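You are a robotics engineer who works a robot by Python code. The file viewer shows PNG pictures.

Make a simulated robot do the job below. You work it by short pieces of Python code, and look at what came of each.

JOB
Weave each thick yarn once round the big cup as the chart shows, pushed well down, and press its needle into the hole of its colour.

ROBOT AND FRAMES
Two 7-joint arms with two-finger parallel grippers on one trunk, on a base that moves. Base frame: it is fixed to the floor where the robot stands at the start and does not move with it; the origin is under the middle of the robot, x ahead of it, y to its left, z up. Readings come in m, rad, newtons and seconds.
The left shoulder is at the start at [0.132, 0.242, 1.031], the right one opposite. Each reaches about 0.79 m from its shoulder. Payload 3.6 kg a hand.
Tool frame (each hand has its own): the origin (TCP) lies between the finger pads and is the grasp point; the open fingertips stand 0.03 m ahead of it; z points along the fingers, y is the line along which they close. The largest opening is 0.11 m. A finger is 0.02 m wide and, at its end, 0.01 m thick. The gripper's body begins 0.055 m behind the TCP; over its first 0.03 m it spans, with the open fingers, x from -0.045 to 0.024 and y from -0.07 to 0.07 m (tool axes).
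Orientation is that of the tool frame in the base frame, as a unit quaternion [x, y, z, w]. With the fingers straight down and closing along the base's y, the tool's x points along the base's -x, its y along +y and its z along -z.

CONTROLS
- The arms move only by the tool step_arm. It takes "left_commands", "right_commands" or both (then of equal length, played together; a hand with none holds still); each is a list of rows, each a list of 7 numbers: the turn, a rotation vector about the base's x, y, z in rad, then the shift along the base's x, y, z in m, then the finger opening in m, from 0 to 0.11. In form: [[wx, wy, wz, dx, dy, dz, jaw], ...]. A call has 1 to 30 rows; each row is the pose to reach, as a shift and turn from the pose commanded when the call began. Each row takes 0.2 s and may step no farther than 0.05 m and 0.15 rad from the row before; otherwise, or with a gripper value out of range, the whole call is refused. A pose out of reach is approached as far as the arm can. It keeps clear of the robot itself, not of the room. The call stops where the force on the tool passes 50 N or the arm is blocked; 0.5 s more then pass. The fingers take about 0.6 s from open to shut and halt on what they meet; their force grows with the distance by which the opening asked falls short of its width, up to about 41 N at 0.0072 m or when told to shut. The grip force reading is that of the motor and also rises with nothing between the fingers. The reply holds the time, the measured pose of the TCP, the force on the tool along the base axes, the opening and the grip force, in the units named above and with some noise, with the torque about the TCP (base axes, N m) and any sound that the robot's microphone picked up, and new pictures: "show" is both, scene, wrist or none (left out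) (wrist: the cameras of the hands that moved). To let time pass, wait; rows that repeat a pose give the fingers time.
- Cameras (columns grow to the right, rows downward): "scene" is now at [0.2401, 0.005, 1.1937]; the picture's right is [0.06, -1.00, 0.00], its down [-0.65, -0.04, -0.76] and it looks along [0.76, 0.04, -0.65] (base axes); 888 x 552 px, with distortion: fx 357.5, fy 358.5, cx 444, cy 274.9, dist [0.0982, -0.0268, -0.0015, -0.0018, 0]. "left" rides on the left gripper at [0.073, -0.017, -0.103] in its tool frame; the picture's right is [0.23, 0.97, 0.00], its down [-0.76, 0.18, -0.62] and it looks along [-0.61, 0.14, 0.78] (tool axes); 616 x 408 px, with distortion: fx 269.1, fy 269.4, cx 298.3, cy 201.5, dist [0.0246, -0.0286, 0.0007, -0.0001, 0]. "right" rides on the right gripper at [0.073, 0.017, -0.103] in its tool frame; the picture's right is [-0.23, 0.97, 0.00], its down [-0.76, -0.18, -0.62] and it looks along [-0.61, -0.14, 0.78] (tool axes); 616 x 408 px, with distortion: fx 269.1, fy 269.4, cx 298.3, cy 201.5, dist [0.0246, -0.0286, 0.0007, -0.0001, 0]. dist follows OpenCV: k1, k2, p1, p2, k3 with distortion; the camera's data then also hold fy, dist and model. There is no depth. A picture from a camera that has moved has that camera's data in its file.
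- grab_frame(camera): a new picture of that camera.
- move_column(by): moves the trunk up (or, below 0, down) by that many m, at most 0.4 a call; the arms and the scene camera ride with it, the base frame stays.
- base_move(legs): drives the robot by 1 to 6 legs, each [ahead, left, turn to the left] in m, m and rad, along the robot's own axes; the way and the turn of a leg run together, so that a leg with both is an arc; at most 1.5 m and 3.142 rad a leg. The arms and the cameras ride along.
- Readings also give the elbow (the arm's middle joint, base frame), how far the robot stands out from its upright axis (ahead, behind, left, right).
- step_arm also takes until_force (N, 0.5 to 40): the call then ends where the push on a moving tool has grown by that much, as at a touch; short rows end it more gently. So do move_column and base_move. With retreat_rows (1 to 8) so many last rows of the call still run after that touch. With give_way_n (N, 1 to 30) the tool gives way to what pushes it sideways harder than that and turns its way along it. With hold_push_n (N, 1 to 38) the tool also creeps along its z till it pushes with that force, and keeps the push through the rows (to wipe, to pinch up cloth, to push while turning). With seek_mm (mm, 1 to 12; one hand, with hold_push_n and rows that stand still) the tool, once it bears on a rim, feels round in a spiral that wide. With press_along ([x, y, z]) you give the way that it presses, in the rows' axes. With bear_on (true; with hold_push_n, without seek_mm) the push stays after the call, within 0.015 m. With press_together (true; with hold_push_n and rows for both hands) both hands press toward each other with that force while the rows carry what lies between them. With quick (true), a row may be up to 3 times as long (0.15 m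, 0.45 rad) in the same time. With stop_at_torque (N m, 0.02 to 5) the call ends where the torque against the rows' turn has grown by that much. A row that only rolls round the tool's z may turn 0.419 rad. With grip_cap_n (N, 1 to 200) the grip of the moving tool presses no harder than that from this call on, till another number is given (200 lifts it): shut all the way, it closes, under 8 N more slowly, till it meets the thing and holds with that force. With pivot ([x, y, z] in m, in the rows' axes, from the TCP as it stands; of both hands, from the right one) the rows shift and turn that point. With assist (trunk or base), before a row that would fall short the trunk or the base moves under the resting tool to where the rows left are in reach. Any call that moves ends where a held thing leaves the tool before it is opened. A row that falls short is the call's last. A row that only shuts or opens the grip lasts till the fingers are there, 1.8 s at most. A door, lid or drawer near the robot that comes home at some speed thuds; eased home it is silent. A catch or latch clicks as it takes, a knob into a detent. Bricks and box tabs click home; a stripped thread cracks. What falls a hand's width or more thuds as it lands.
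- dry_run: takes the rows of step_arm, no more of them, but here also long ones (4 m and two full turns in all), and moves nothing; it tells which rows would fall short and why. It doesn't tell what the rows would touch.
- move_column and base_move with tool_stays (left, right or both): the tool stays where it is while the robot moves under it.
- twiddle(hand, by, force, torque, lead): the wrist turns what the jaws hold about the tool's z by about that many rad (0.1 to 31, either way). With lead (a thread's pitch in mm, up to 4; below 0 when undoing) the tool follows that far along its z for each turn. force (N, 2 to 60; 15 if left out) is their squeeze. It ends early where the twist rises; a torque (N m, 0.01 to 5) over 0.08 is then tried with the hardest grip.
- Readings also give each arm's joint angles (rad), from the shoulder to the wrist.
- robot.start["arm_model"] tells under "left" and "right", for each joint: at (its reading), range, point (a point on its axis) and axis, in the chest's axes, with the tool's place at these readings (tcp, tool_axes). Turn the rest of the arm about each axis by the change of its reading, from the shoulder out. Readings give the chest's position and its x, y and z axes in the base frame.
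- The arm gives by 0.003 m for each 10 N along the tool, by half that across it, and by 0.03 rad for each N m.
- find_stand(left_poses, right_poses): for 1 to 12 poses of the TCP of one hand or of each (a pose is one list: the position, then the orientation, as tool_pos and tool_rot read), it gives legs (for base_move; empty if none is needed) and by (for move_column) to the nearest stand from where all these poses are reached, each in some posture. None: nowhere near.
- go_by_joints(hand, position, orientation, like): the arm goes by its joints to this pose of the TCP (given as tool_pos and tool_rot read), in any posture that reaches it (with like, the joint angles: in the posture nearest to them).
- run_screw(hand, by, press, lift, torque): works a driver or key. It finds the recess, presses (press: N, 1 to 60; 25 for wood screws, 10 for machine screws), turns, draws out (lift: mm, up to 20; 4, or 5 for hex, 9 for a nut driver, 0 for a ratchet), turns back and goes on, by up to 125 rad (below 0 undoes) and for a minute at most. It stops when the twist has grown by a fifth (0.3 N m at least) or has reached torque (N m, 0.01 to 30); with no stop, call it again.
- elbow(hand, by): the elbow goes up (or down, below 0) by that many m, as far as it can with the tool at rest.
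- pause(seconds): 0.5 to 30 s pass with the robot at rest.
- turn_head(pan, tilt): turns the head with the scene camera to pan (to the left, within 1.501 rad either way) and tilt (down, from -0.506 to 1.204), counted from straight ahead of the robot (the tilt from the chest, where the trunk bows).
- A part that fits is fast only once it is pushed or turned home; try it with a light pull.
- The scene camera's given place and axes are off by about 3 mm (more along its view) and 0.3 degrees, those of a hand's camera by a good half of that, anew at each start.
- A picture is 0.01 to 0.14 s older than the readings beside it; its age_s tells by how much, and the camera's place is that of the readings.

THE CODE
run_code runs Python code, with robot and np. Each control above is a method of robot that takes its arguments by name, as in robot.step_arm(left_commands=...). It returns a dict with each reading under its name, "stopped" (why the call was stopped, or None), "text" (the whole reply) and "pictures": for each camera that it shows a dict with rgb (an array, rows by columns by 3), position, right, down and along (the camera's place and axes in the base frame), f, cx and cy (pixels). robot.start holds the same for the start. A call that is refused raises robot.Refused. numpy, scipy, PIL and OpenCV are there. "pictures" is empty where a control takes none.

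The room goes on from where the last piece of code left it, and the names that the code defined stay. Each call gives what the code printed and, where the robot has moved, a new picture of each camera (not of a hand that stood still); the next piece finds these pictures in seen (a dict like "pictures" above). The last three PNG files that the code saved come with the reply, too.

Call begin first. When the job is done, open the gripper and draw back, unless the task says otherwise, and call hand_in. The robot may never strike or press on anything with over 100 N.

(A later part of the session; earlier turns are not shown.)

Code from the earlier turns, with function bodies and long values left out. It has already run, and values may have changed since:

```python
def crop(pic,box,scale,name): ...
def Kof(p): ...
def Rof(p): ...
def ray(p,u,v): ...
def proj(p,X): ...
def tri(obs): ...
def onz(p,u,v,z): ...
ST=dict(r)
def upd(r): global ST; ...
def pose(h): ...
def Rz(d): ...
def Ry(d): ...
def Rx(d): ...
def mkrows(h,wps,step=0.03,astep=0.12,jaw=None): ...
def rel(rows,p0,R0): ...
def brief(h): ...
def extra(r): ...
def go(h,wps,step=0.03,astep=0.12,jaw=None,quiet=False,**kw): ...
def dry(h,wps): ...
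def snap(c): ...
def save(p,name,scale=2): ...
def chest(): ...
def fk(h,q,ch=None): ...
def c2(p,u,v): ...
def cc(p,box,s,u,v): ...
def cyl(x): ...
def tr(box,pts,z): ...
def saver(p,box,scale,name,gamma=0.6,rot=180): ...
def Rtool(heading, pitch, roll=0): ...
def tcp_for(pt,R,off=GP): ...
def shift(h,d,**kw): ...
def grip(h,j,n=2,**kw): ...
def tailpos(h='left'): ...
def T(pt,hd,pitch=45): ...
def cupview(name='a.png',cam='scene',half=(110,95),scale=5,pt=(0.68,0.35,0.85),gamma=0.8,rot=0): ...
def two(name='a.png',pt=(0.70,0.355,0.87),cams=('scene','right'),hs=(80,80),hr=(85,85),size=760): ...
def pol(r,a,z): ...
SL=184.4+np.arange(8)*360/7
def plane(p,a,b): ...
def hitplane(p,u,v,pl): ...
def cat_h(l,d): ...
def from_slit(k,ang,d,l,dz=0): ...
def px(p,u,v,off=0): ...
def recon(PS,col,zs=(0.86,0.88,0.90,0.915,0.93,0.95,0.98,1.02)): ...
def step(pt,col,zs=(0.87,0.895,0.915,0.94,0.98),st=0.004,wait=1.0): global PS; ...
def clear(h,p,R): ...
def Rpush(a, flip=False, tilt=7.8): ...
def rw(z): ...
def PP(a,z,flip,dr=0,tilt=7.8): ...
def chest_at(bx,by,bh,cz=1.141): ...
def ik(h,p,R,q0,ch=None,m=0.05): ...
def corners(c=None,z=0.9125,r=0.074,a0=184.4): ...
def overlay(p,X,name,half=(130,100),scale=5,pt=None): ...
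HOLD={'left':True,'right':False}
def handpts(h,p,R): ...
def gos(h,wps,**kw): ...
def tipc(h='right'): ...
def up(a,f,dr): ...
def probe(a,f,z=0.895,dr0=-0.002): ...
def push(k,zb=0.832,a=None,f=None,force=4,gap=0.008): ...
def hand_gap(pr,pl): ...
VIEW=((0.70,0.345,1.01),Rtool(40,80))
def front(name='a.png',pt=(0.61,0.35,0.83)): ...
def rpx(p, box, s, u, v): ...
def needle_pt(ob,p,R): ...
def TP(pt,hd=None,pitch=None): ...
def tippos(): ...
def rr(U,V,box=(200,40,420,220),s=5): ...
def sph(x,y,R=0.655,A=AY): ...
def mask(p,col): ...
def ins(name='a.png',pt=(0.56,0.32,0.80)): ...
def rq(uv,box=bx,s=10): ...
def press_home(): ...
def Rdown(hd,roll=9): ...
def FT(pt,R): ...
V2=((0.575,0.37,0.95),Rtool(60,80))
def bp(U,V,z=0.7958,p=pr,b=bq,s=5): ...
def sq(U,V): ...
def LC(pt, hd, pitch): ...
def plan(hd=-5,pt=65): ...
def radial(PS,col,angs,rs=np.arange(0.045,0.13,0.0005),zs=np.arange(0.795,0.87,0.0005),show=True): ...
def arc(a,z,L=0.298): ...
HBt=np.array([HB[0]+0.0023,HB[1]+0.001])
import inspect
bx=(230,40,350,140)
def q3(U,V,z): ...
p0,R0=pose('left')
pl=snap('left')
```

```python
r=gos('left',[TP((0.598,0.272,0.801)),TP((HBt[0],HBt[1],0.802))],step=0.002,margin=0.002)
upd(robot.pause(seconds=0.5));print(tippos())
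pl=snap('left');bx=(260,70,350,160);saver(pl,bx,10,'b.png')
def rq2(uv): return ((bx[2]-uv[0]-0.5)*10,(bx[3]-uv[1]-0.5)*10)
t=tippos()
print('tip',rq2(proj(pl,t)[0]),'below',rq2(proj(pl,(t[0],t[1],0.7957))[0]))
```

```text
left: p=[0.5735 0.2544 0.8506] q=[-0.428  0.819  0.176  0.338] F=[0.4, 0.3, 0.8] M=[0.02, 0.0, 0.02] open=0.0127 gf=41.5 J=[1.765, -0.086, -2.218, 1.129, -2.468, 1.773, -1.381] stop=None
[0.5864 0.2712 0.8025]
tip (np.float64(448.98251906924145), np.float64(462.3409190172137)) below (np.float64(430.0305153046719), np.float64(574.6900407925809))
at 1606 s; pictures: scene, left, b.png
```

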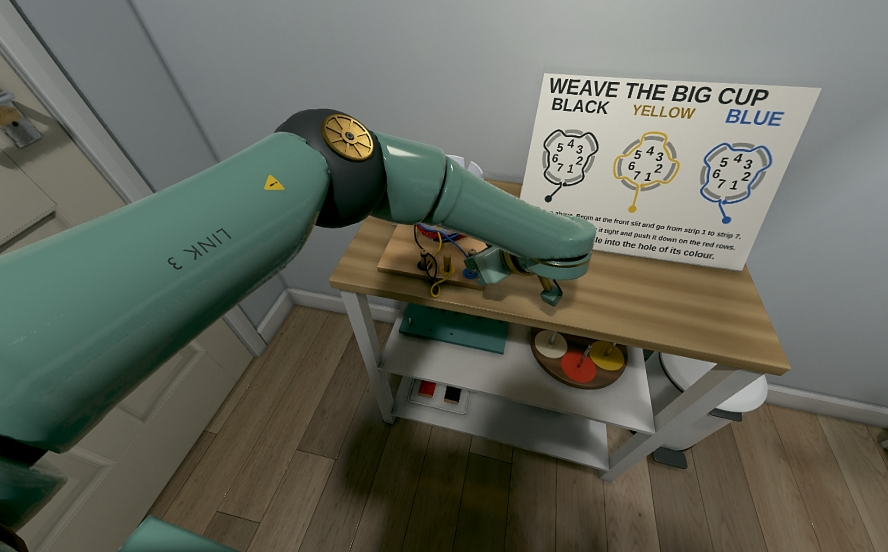

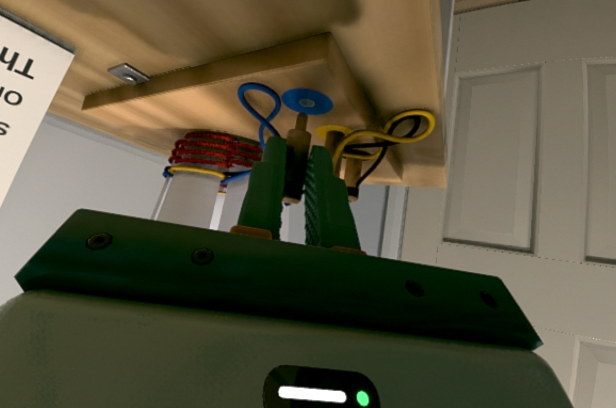

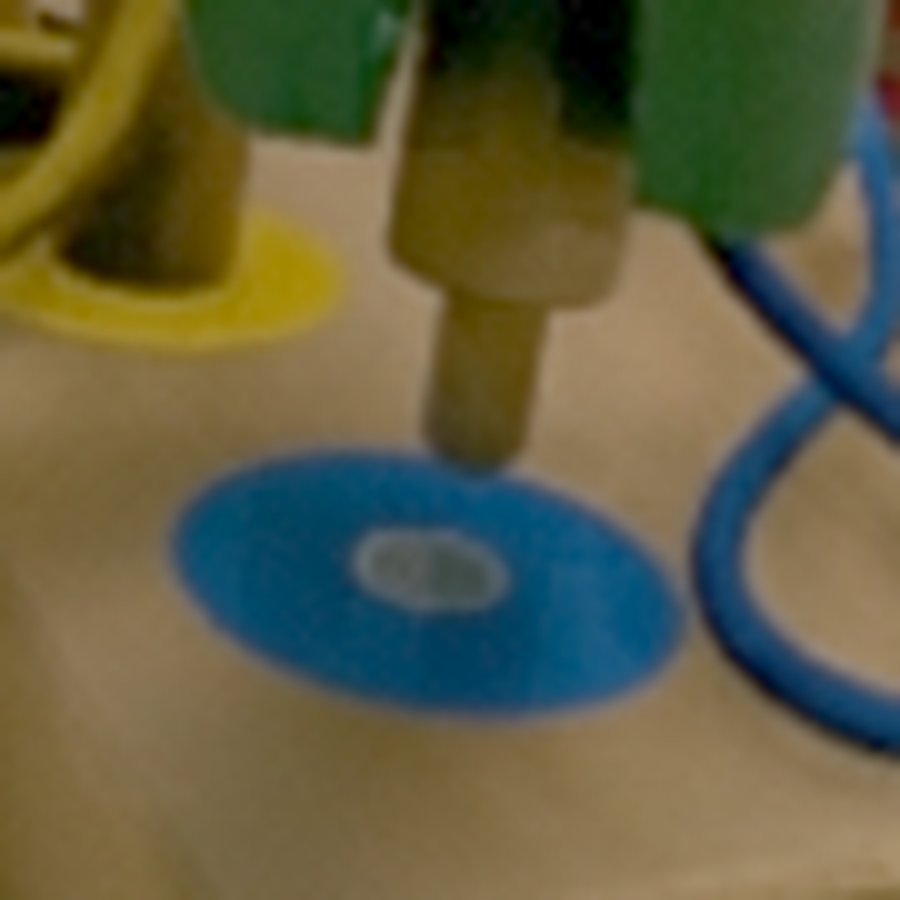

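```python
def q10(U,V,z): return onz(pl,bx[2]-U/10-0.5,bx[3]-V/10-0.5,z)
h=q10(430,570,0.7957);b=q10(453,582,0.7957);print(h,b,h-b)
d=h-b
r=shift('left',(d[0],d[1],-0.003),step=0.001)
upd(robot.pause(seconds=0.5));print(tippos())
pl=snap('left');saver(pl,bx,10,'b.png')
t=tippos()
print('tip',rq2(proj(pl,t)[0]),'below',rq2(proj(pl,(t[0],t[1],0.7957))[0]))
```

```text
[0.5866 0.2717 0.7957] [0.5874 0.2702 0.7957] [-0.0008  0.0015  0.    ]
left: p=[0.5721 0.2558 0.8465] q=[-0.428  0.819  0.177  0.338] F=[-0.8, 0.2, 0.4] M=[0.01, 0.01, 0.0] open=0.0127 gf=40.5 J=[1.758, -0.084, -2.222, 1.129, -2.47, 1.77, -1.377] stop=None
[0.5852 0.2728 0.7988]
tip (np.float64(427.6010945229632), np.float64(482.8889495304563)) below (np.float64(419.15771017255395), np.float64(533.0510896767141))
at 1608 s; pictures: scene, b.png
```

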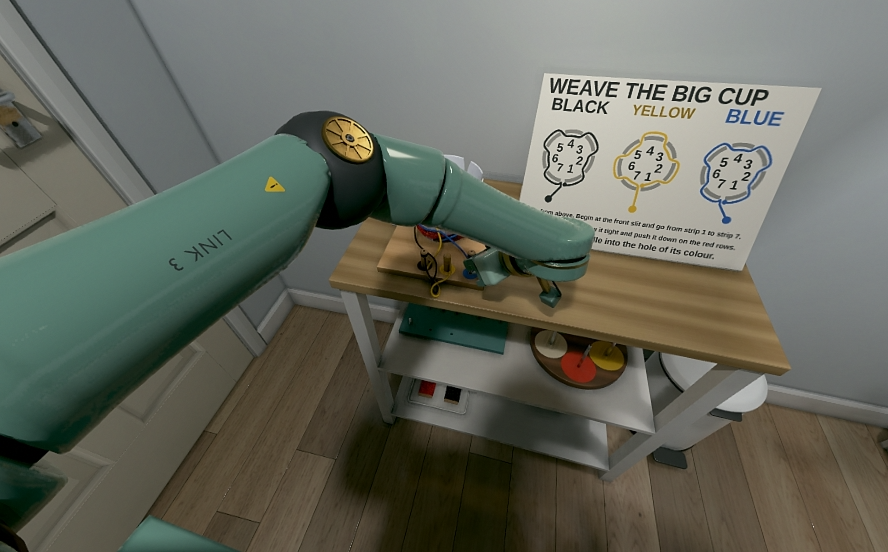

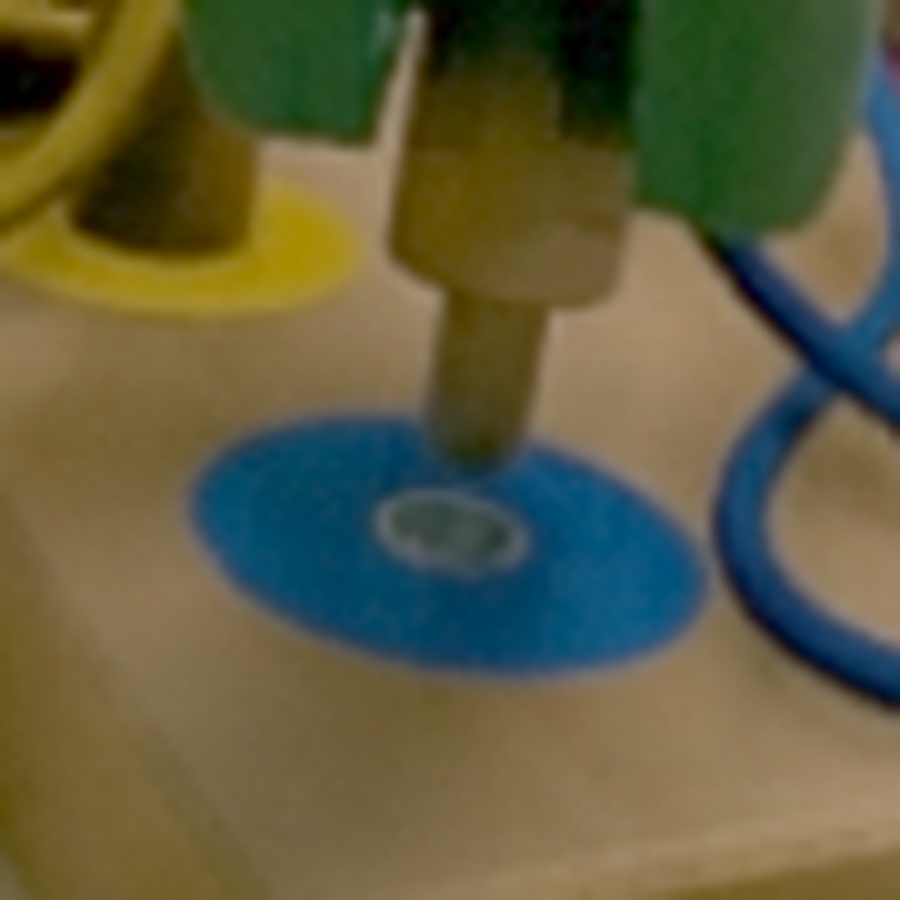

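```python
r=shift('left',(-0.0004,-0.0002,-0.0015),step=0.001)
r=shift('left',(0,0,-0.011),step=0.001,until_force=4)
upd(robot.pause(seconds=0.5));print(tippos(),ST['left_mean force'])
pl=snap('left');saver(pl,bx,10,'b.png')
```

```text
left: p=[0.5736 0.2556 0.8461] q=[-0.428  0.819  0.176  0.339] F=[-0.1, 0.6, 0.1] M=[0.0, 0.04, -0.01] open=0.0127 gf=40.7 J=[1.754, -0.086, -2.222, 1.126, -2.47, 1.77, -1.375] stop=None
["stopped in row 12 (left hand): the force on the tool changed by as much as was asked; the commanded pose now lies on the row's line, as far along as the tool got"]
left: p=[0.5726 0.2553 0.8361] q=[-0.428  0.819  0.176  0.338] F=[-0.3, -0.3, -1.1] M=[-0.02, 0.05, 0.04] open=0.0127 gf=41.0 J=[1.731, -0.093, -2.229, 1.101, -2.473, 1.754, -1.37] stop=stopped in row 12 (left hand): the force on the tool changed by as much as was asked; the commanded pose now lies on the row's line, as far along as the tool got
[0.5857 0.2722 0.7882] [-0.81, 0.34, -1.07]
at 1612 s; pictures: scene, left, b.png
```

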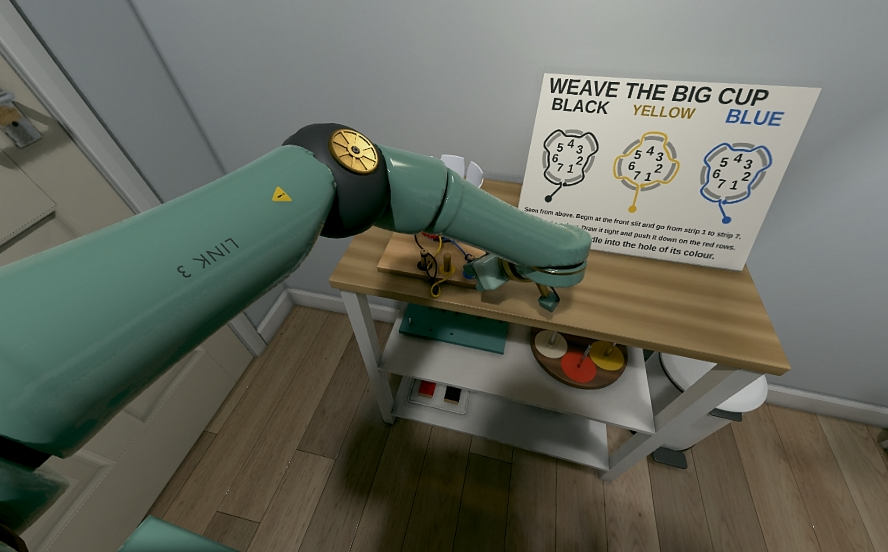

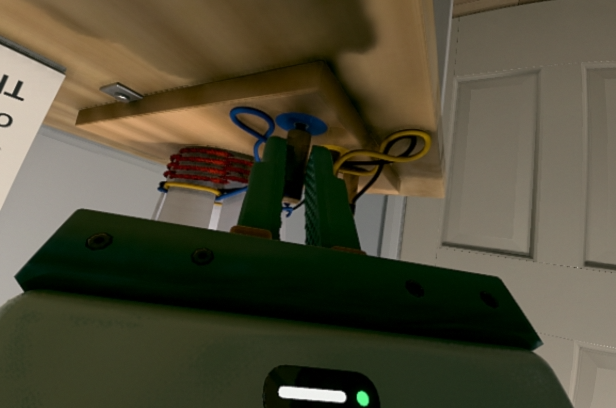

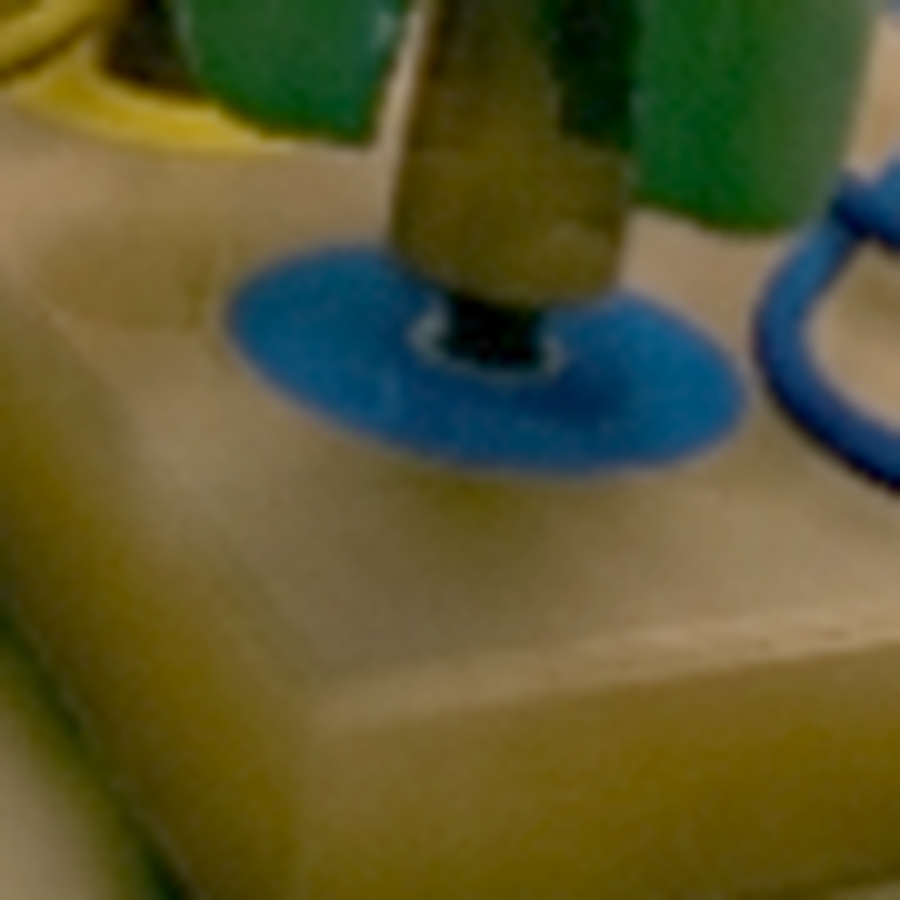

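```python
press_home()
pl=snap('left');saver(pl,bx,10,'b.png')
```

```text
[] [0.5856 0.2722 0.7882] [-1.45, 1.07, 1.4]
[] [0.5872 0.2724 0.7876] [-1.47, 1.48, 5.34]
[] [0.5872 0.2724 0.7874] [-1.51, 1.73, 5.49]
[] [0.5861 0.2717 0.7856] [-0.69, 0.19, 4.95]
['heard: snap'] [0.5866 0.2712 0.7839] [-1.04, 1.3, 5.21]
[] [0.5861 0.2713 0.7839] [-1.84, 1.41, 5.53]
[] [0.5861 0.2714 0.7838] [-2.38, 1.69, 10.55]
[] [0.5861 0.2713 0.7839] [-2.7, 2.01, 12.72]
up [] [0.5861 0.2714 0.7838] [-1.89, 1.8, 10.06]
up [] [0.586  0.2712 0.7838] [-1.08, 0.39, 7.93]
up [] [0.5859 0.2713 0.7838] [-1.28, 1.34, 5.63]
up [] [0.5859 0.2713 0.7838] [-0.4, -0.4, 3.06]
up [] [0.586  0.2712 0.7839] [-0.17, -1.13, 1.31]
up [] [0.5859 0.2714 0.784 ] [-0.99, -0.26, -1.62]
at 1627 s; pictures: scene, left, b.png
```

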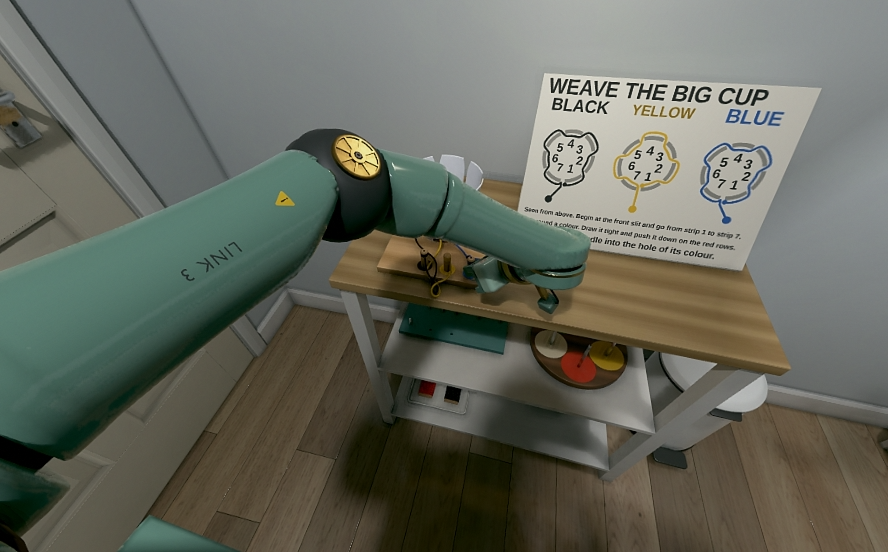

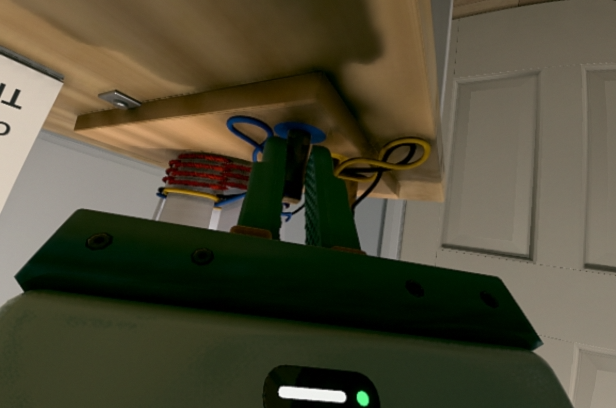

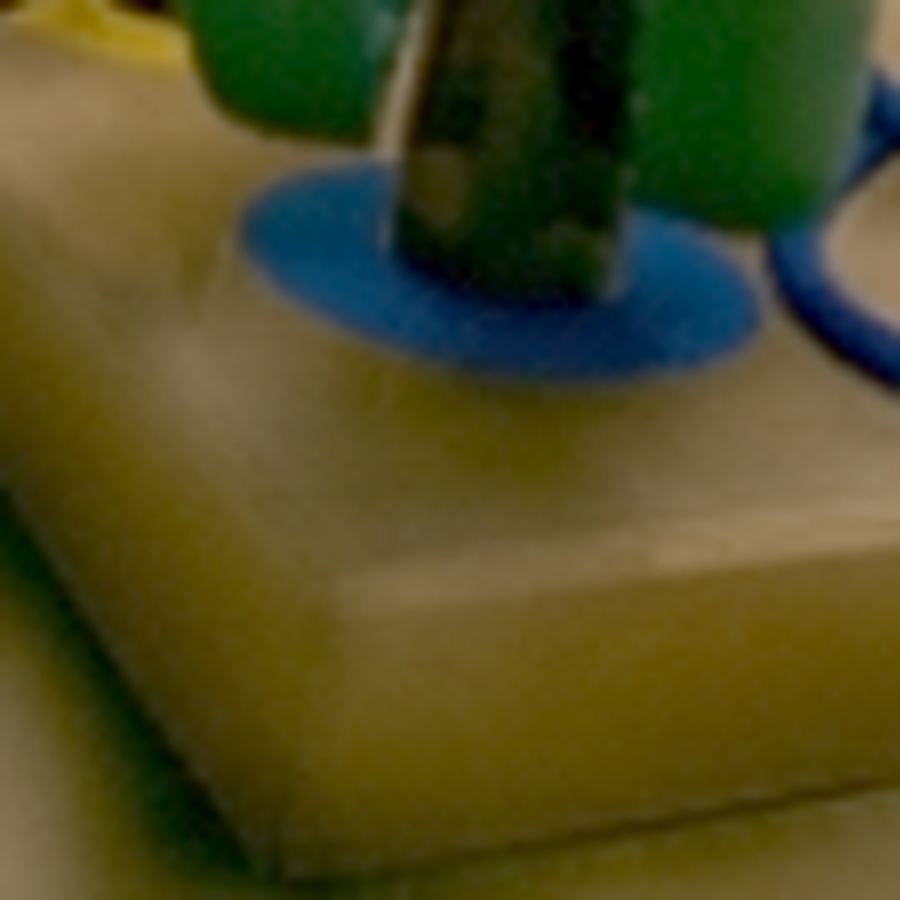

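```python
grip('left',0.026,4)
print(brief('left'))
p0,R0=pose('left')
r=go('left',[(p0-0.06*R0.apply([0,0,1]),R0)],step=0.004,until_force=4)
HOLD['left']=False
pl=snap('left');saver(pl,(130,0,450,240),3,'b.png')
```

```text
[] left: p=[0.5735 0.2547 0.8327] q=[-0.429  0.819  0.176  0.337] F=[0.1, 0.0, -0.1] M=[-0.01, 0.01, 0.0] open=0.0266 gf=0.2 J=[1.721, -0.099, -2.232, 1.089, -2.471, 1.747, -1.368] stop=None
left: p=[0.5735 0.2547 0.8327] q=[-0.429  0.819  0.176  0.337] F=[0.1, 0.0, -0.1] M=[-0.01, 0.01, 0.0] open=0.0266 gf=0.2 J=[1.721, -0.099, -2.232, 1.089, -2.471, 1.747, -1.368] stop=None
left: p=[0.5496 0.2197 0.8746] q=[-0.429  0.819  0.176  0.337] F=[0.0, -0.2, -0.7] M=[-0.01, -0.03, 0.02] open=0.0266 gf=0.1 J=[1.831, -0.148, -2.21, 1.19, -2.423, 1.854, -1.361] stop=None
at 1632 s; pictures: scene, left, b.png
```

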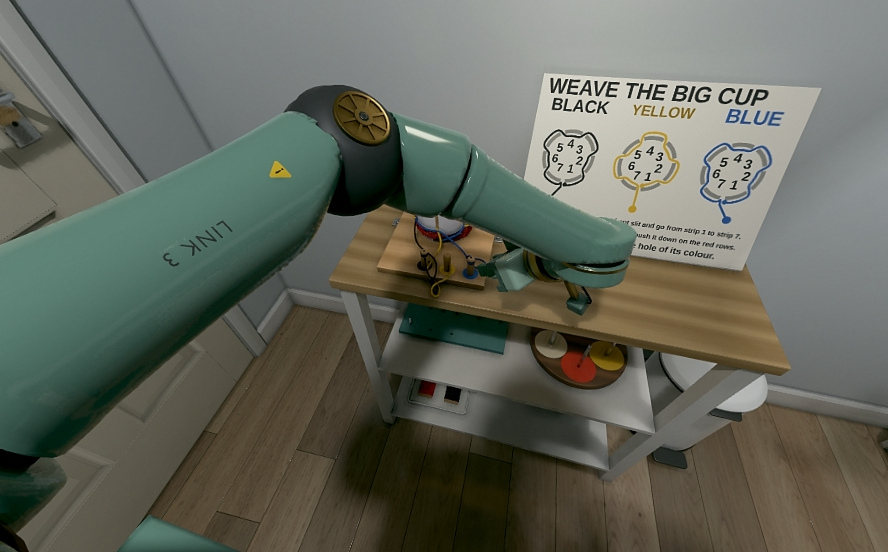

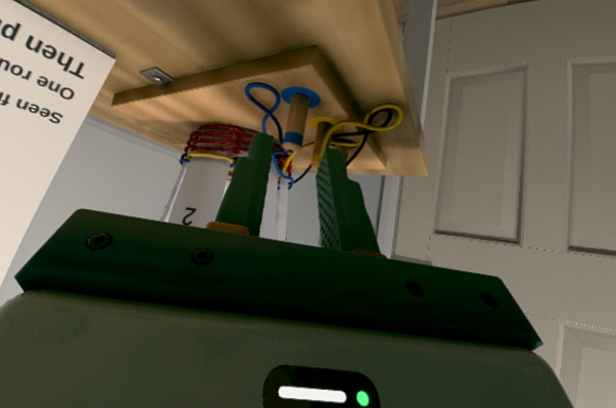

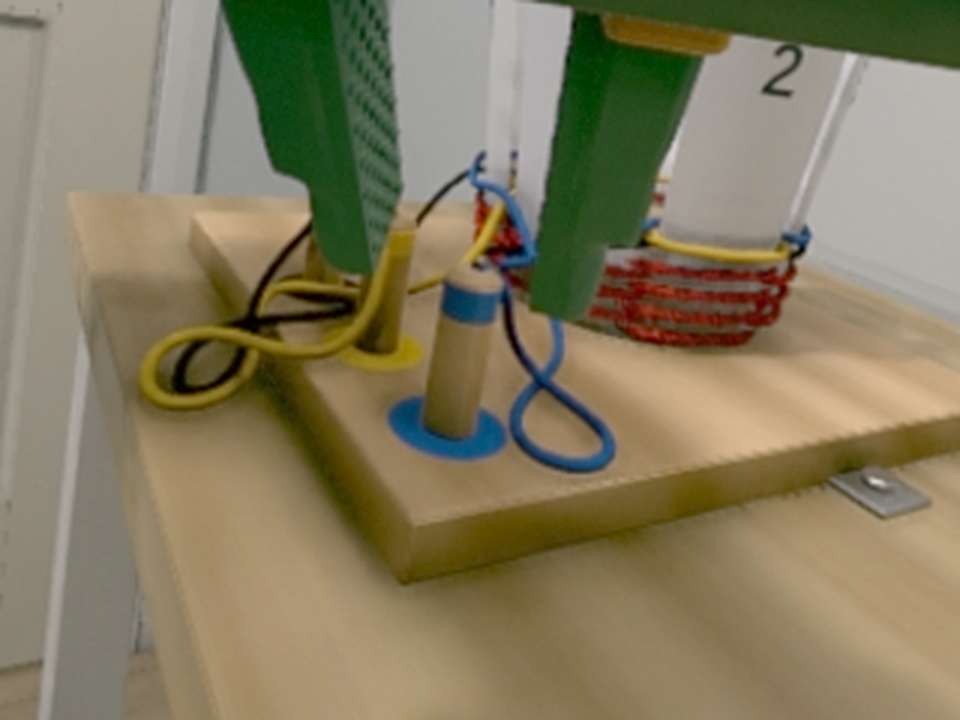

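```python
r=gos('left',[((0.51,0.27,0.97),Rtool(-125,135)),((0.47,0.36,1.02),Rtool(-90,90)),((0.44,0.45,1.04),Rtool(-55,55))])
p=cupview('a.png',half=(75,80),scale=7,pt=(0.66,0.35,0.84))
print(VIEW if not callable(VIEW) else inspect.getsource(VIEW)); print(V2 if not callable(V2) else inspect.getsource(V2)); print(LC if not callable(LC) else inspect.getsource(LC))
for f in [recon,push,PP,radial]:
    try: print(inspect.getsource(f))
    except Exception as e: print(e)
```

```text
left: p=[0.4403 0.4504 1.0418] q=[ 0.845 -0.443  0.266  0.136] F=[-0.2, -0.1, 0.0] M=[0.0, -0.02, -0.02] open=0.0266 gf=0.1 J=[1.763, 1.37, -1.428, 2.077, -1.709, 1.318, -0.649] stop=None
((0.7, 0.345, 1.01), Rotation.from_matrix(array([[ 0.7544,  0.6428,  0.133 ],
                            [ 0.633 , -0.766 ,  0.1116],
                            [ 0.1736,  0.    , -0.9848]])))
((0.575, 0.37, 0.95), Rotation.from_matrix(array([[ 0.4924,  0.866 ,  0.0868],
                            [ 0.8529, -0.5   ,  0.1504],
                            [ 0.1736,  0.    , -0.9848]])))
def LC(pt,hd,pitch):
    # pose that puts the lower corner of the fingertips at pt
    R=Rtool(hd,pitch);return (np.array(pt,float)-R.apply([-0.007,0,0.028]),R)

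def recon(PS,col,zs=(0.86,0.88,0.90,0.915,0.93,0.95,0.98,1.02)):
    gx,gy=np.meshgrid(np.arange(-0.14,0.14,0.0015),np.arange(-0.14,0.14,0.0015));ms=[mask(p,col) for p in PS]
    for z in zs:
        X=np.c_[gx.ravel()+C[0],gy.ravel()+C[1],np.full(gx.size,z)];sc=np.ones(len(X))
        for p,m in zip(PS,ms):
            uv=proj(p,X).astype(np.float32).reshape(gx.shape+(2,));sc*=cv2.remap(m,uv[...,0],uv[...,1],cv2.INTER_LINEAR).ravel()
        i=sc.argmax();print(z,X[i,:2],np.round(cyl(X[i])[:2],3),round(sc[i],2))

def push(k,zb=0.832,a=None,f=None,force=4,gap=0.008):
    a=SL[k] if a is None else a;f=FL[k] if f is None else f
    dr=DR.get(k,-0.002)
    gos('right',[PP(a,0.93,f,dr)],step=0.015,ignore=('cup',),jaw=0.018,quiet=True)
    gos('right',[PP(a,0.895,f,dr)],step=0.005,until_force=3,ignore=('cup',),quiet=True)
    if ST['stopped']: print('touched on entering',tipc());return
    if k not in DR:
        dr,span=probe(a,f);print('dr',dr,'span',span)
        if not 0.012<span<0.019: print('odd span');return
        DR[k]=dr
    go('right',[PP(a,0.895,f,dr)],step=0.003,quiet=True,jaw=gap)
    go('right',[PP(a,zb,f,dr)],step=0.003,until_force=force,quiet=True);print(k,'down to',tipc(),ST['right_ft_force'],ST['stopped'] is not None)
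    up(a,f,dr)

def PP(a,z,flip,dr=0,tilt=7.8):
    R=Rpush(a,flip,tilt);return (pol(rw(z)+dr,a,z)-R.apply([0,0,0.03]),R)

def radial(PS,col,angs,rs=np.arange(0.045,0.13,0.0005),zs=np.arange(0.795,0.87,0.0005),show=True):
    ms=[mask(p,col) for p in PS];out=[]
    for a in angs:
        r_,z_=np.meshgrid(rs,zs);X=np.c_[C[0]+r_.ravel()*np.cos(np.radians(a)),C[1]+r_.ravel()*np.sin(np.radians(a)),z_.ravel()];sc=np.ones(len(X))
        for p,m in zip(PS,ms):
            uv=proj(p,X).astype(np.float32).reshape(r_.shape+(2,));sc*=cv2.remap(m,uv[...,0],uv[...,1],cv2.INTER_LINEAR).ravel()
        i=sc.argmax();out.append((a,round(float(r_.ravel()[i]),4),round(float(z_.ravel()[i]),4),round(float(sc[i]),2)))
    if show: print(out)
at 1636 s; pictures: scene, left, a.png
```

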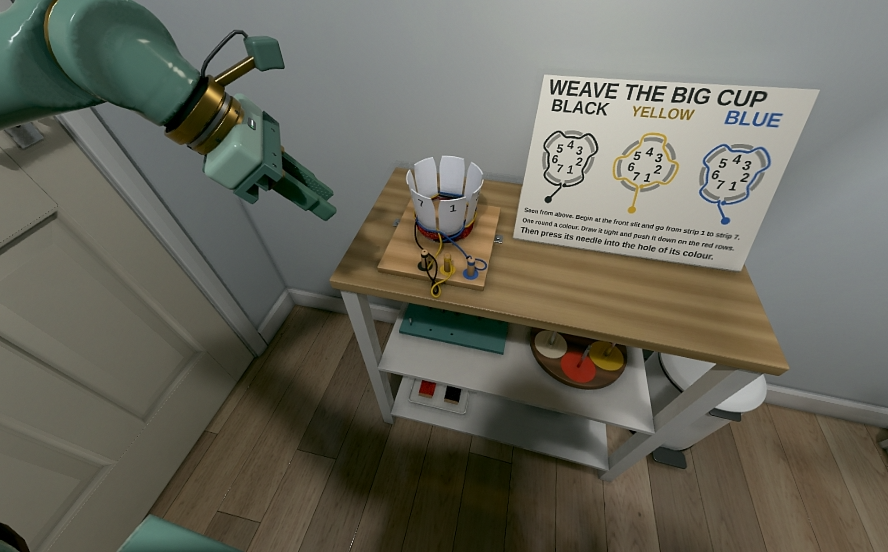

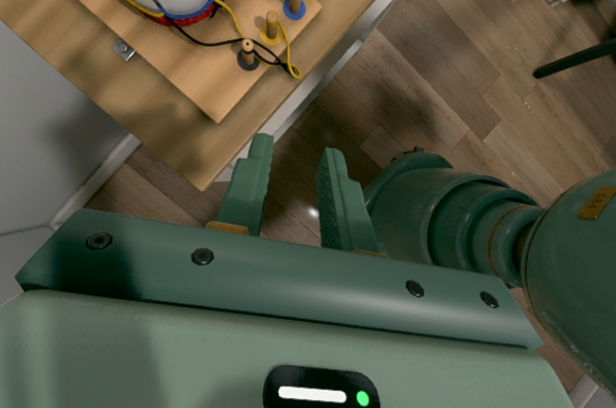

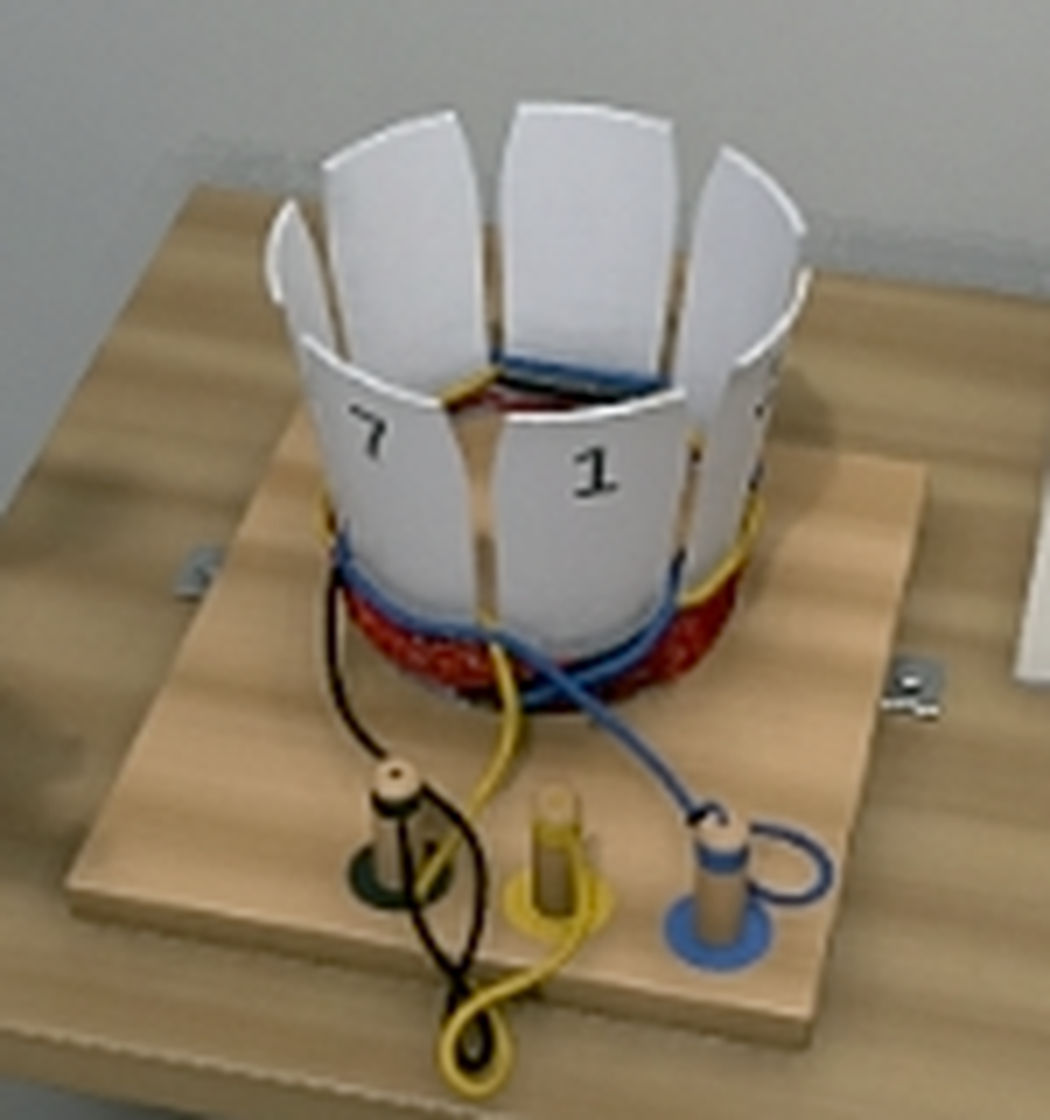

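```python
print(dry('left',[((0.55,0.42,1.05),Rtool(0,70)),VIEW]))
r=gos('left',[((0.55,0.42,1.05),Rtool(0,70)),VIEW],jaw=0.09)
pv=cupview('a.png',cam='left',half=(110,110),scale=5,pt=(0.695,0.36,0.85),gamma=0.7)
```

```text
left hand would fall short: row 4 (row 4: the arm is stretched; short by 0.02 m and 0.087 rad; the last pose is in reach with the trunk moved by -0.1 m; with assist the robot looks for a place from which the rows are in reach)
NOT MOVED: left hand would fall short: row 4 (row 4: the arm is stretched; short by 0.02 m and 0.087 rad; the last pose is in reach with the trunk moved by -0.1 m; with assist the robot looks for a place from which the rows are in reach)
Traceback (most recent call last):
  File "code221", line 2, in <module>
    r=gos('left',[((0.55,0.42,1.05),Rtool(0,70)),VIEW],jaw=0.09)
  File "code70", line 11, in gos
    if r is None: raise RuntimeError('move refused by own check')
                  ^^^^^^^^^^^^^^^^^^^^^^^^^^^^^^^^^^^^^^^^^^^^^^^
RuntimeError: move refused by own check
at 1636 s; pictures: scene
```

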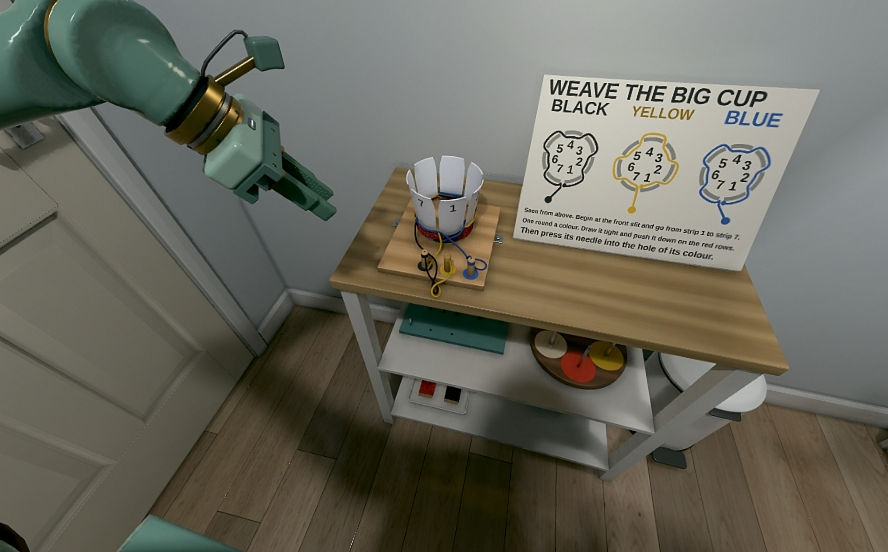

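```python
for W in [((0.665,0.35,0.985),Rtool(0,72)),((0.66,0.365,0.985),Rtool(-20,72)),((0.655,0.35,0.98),Rtool(0,70))]:
    t=dry('left',[((0.55,0.42,1.03),Rtool(-20,65)),W]);print(t)
    if 'every row' in t: break
if 'every row' in t:
    r=gos('left',[((0.55,0.42,1.03),Rtool(-20,65)),W],jaw=0.10)
    pv=cupview('a.png',cam='left',half=(110,100),scale=5,pt=(0.695,0.36,0.85),gamma=0.7)
```

```text
every row is in reach
left: p=[0.665  0.3491 0.984 ] q=[ 0.988  0.002  0.154 -0.001] F=[-0.4, -0.2, -0.2] M=[-0.02, -0.02, 0.02] open=0.0997 gf=0.0 J=[1.777, 0.365, -1.571, 0.972, -2.211, 1.599, 0.154] stop=None
at 1639 s; pictures: scene, left, a.png
```

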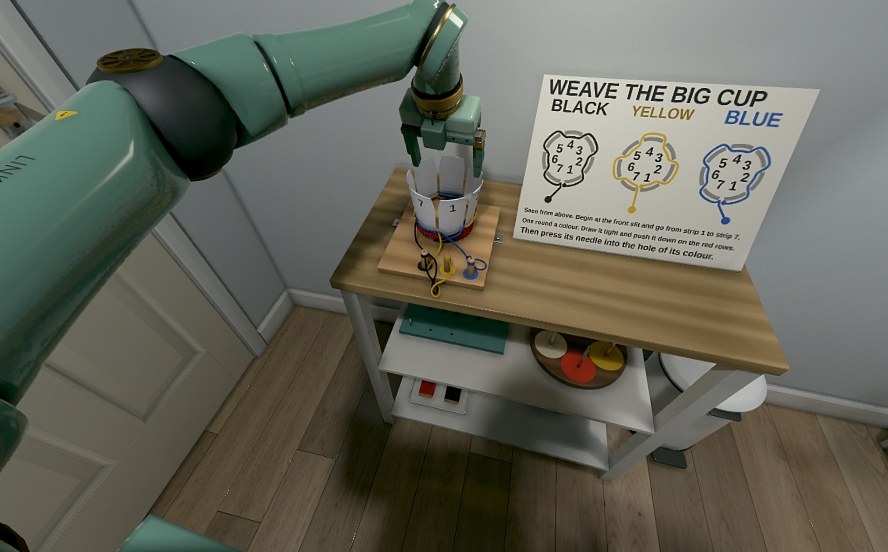

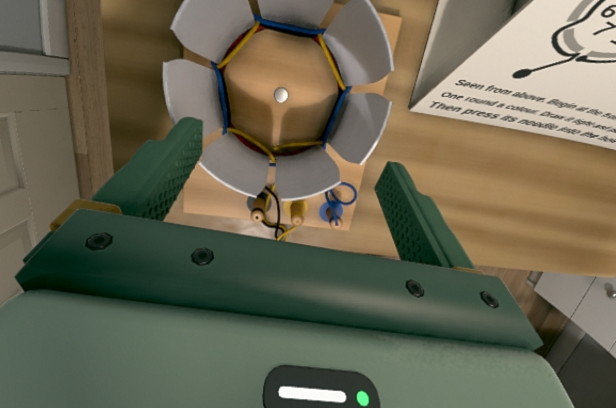

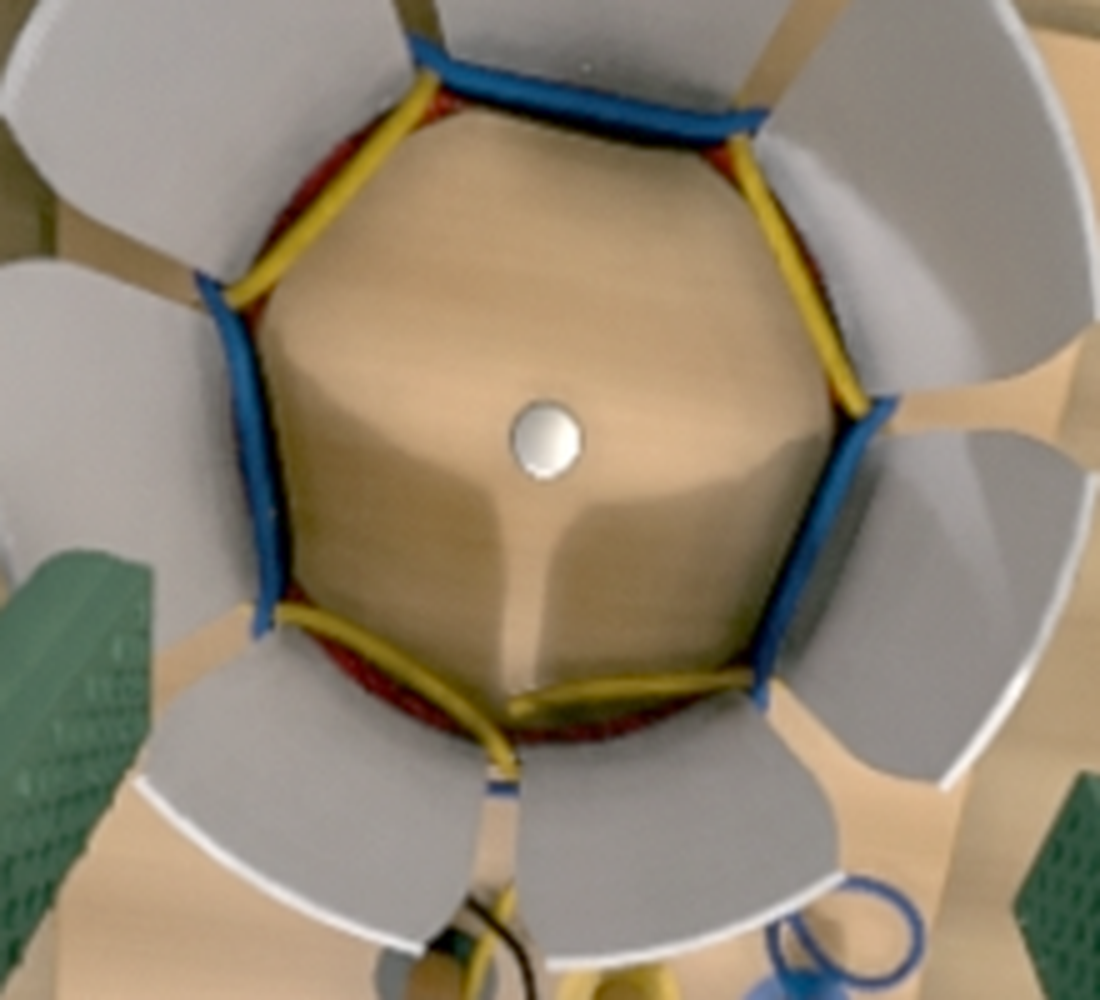

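```python
ps=snap('scene');print('door base',onz(ps,262,357,0),onz(ps,150,490,0))
W=((0.605,0.50,0.92),Rtool(-52,40))
print(dry('left',[((0.60,0.44,1.02),Rtool(-30,60)),W]))
r=gos('left',[((0.60,0.44,1.02),Rtool(-30,60)),W],jaw=0.11)
pv2=cupview('a.png',cam='left',half=(130,80),scale=5,pt=(0.675,0.38,0.84),gamma=0.7)
print(ST['left_elbow'])
```

```text
door base [ 0.6027  1.0835 -0.    ] [ 0.1315  1.1185 -0.    ]
every row is in reach
left: p=[0.6038 0.5026 0.9187] q=[ 0.812 -0.397  0.384  0.188] F=[0.2, 0.1, -0.3] M=[0.05, 0.0, 0.02] open=0.1097 gf=0.1 J=[1.279, 0.993, -1.18, 1.244, -1.363, 1.018, -1.274] stop=None
[0.2285, 0.6469, 1.0717]
at 1641 s; pictures: scene, left, a.png
```

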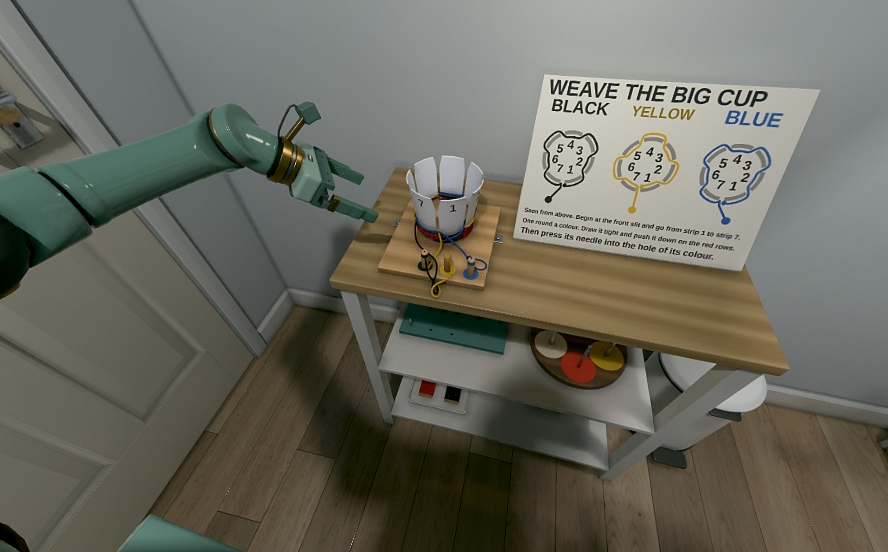

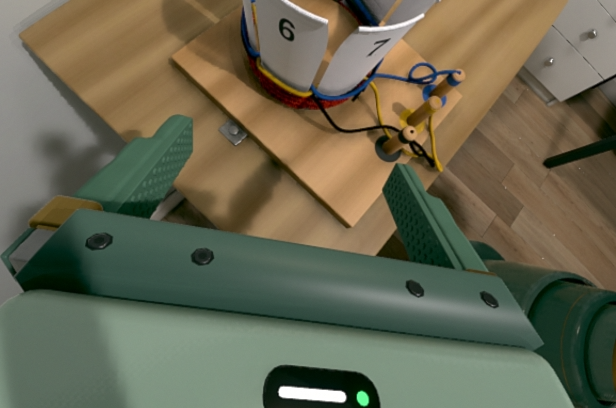

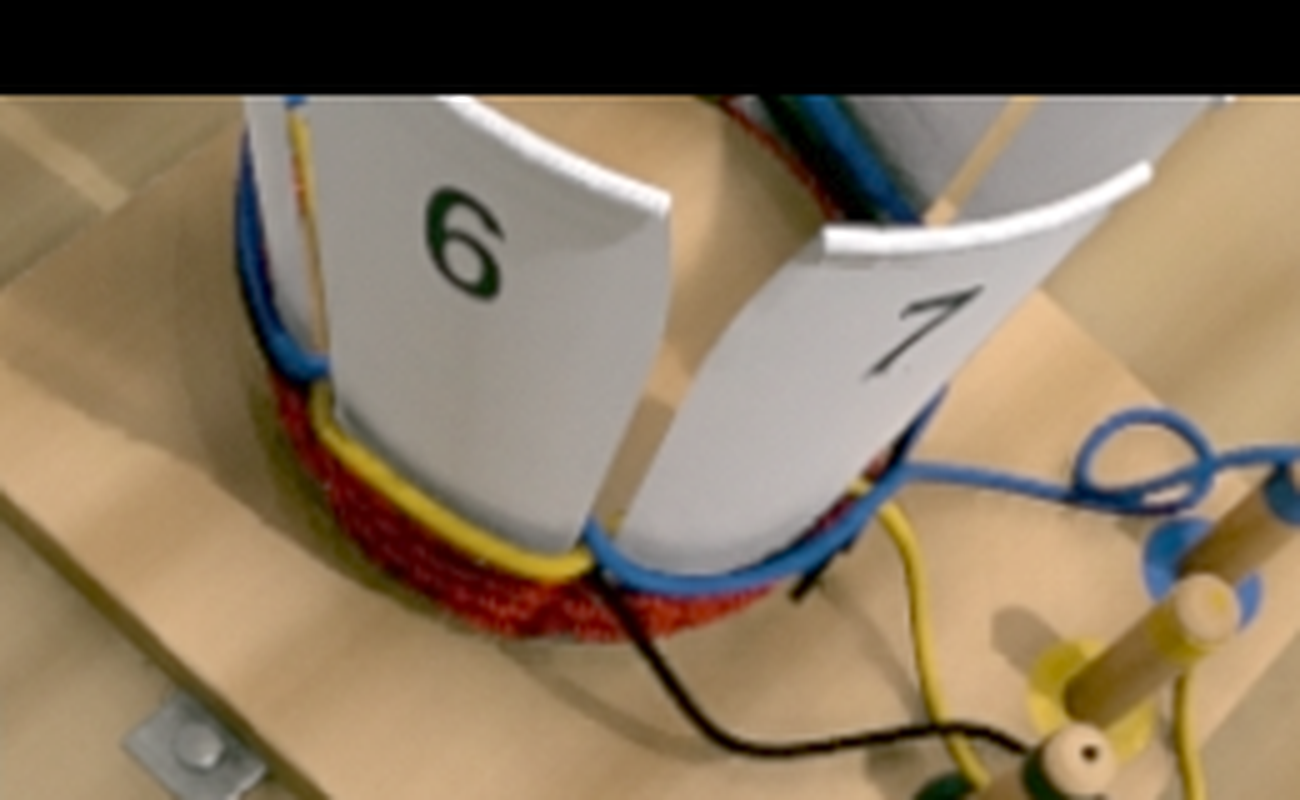

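```python
W=((0.56,0.13,0.93),Rtool(60,25))
print(dry('right',[((0.45,-0.08,1.04),Rtool(58,35)),W]))
r=gos('right',[((0.45,-0.08,1.04),Rtool(58,35)),W],jaw=0.11)
pv3=cupview('a.png',cam='right',half=(110,70),scale=6,pt=(0.675,0.33,0.84),gamma=0.7)
ps=snap('scene')
radial([pv,ps,pv3],'blue',[SL[0]+12,SL[0]+26,SL[0]+40,SL[1],SL[2]])
radial([pv,pv3],'blue',[SL[1],SL[2]])
radial([pv,ps],'blue',[SL[3]+3,SL[3]+26,SL[4]-3])
radial([pv,pv2],'blue',[SL[5],SL[6]])
radial([ps,pv2],'blue',[SL[6]+10,SL[6]+26,SL[6]+45])
```

```text
every row is in reach
right: p=[0.5613 0.1299 0.9291] q=[ 0.729  0.423  0.465 -0.271] F=[1.4, 0.1, 0.4] M=[-0.02, 0.03, 0.01] open=0.1094 gf=0.0 J=[1.621, 0.639, -1.831, 1.669, -1.897, 0.129, 0.126] stop=None
[(np.float64(196.4), 0.056, 0.8005, 0.93), (np.float64(210.4), 0.0555, 0.8105, 0.43), (np.float64(224.4), 0.114, 0.8655, 0.17), (np.float64(235.82857142857142), 0.0595, 0.836, 0.59), (np.float64(287.25714285714287), 0.06, 0.838, 0.54)]
[(np.float64(235.82857142857142), 0.057, 0.836, 1.0), (np.float64(287.25714285714287), 0.06, 0.838, 0.98)]
[(np.float64(341.6857142857143), 0.062, 0.8305, 1.0), (np.float64(364.6857142857143), 0.058, 0.8285, 1.0), (np.float64(387.11428571428576), 0.062, 0.833, 1.0)]
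[(np.float64(441.5428571428572), 0.0615, 0.8385, 1.0), (np.float64(492.97142857142853), 0.064, 0.84, 1.0)]
[(np.float64(502.97142857142853), 0.067, 0.8365, 1.0), (np.float64(518.9714285714285), 0.059, 0.819, 1.0), (np.float64(537.9714285714285), 0.062, 0.825, 1.0)]
at 1645 s; pictures: scene, right, a.png
```

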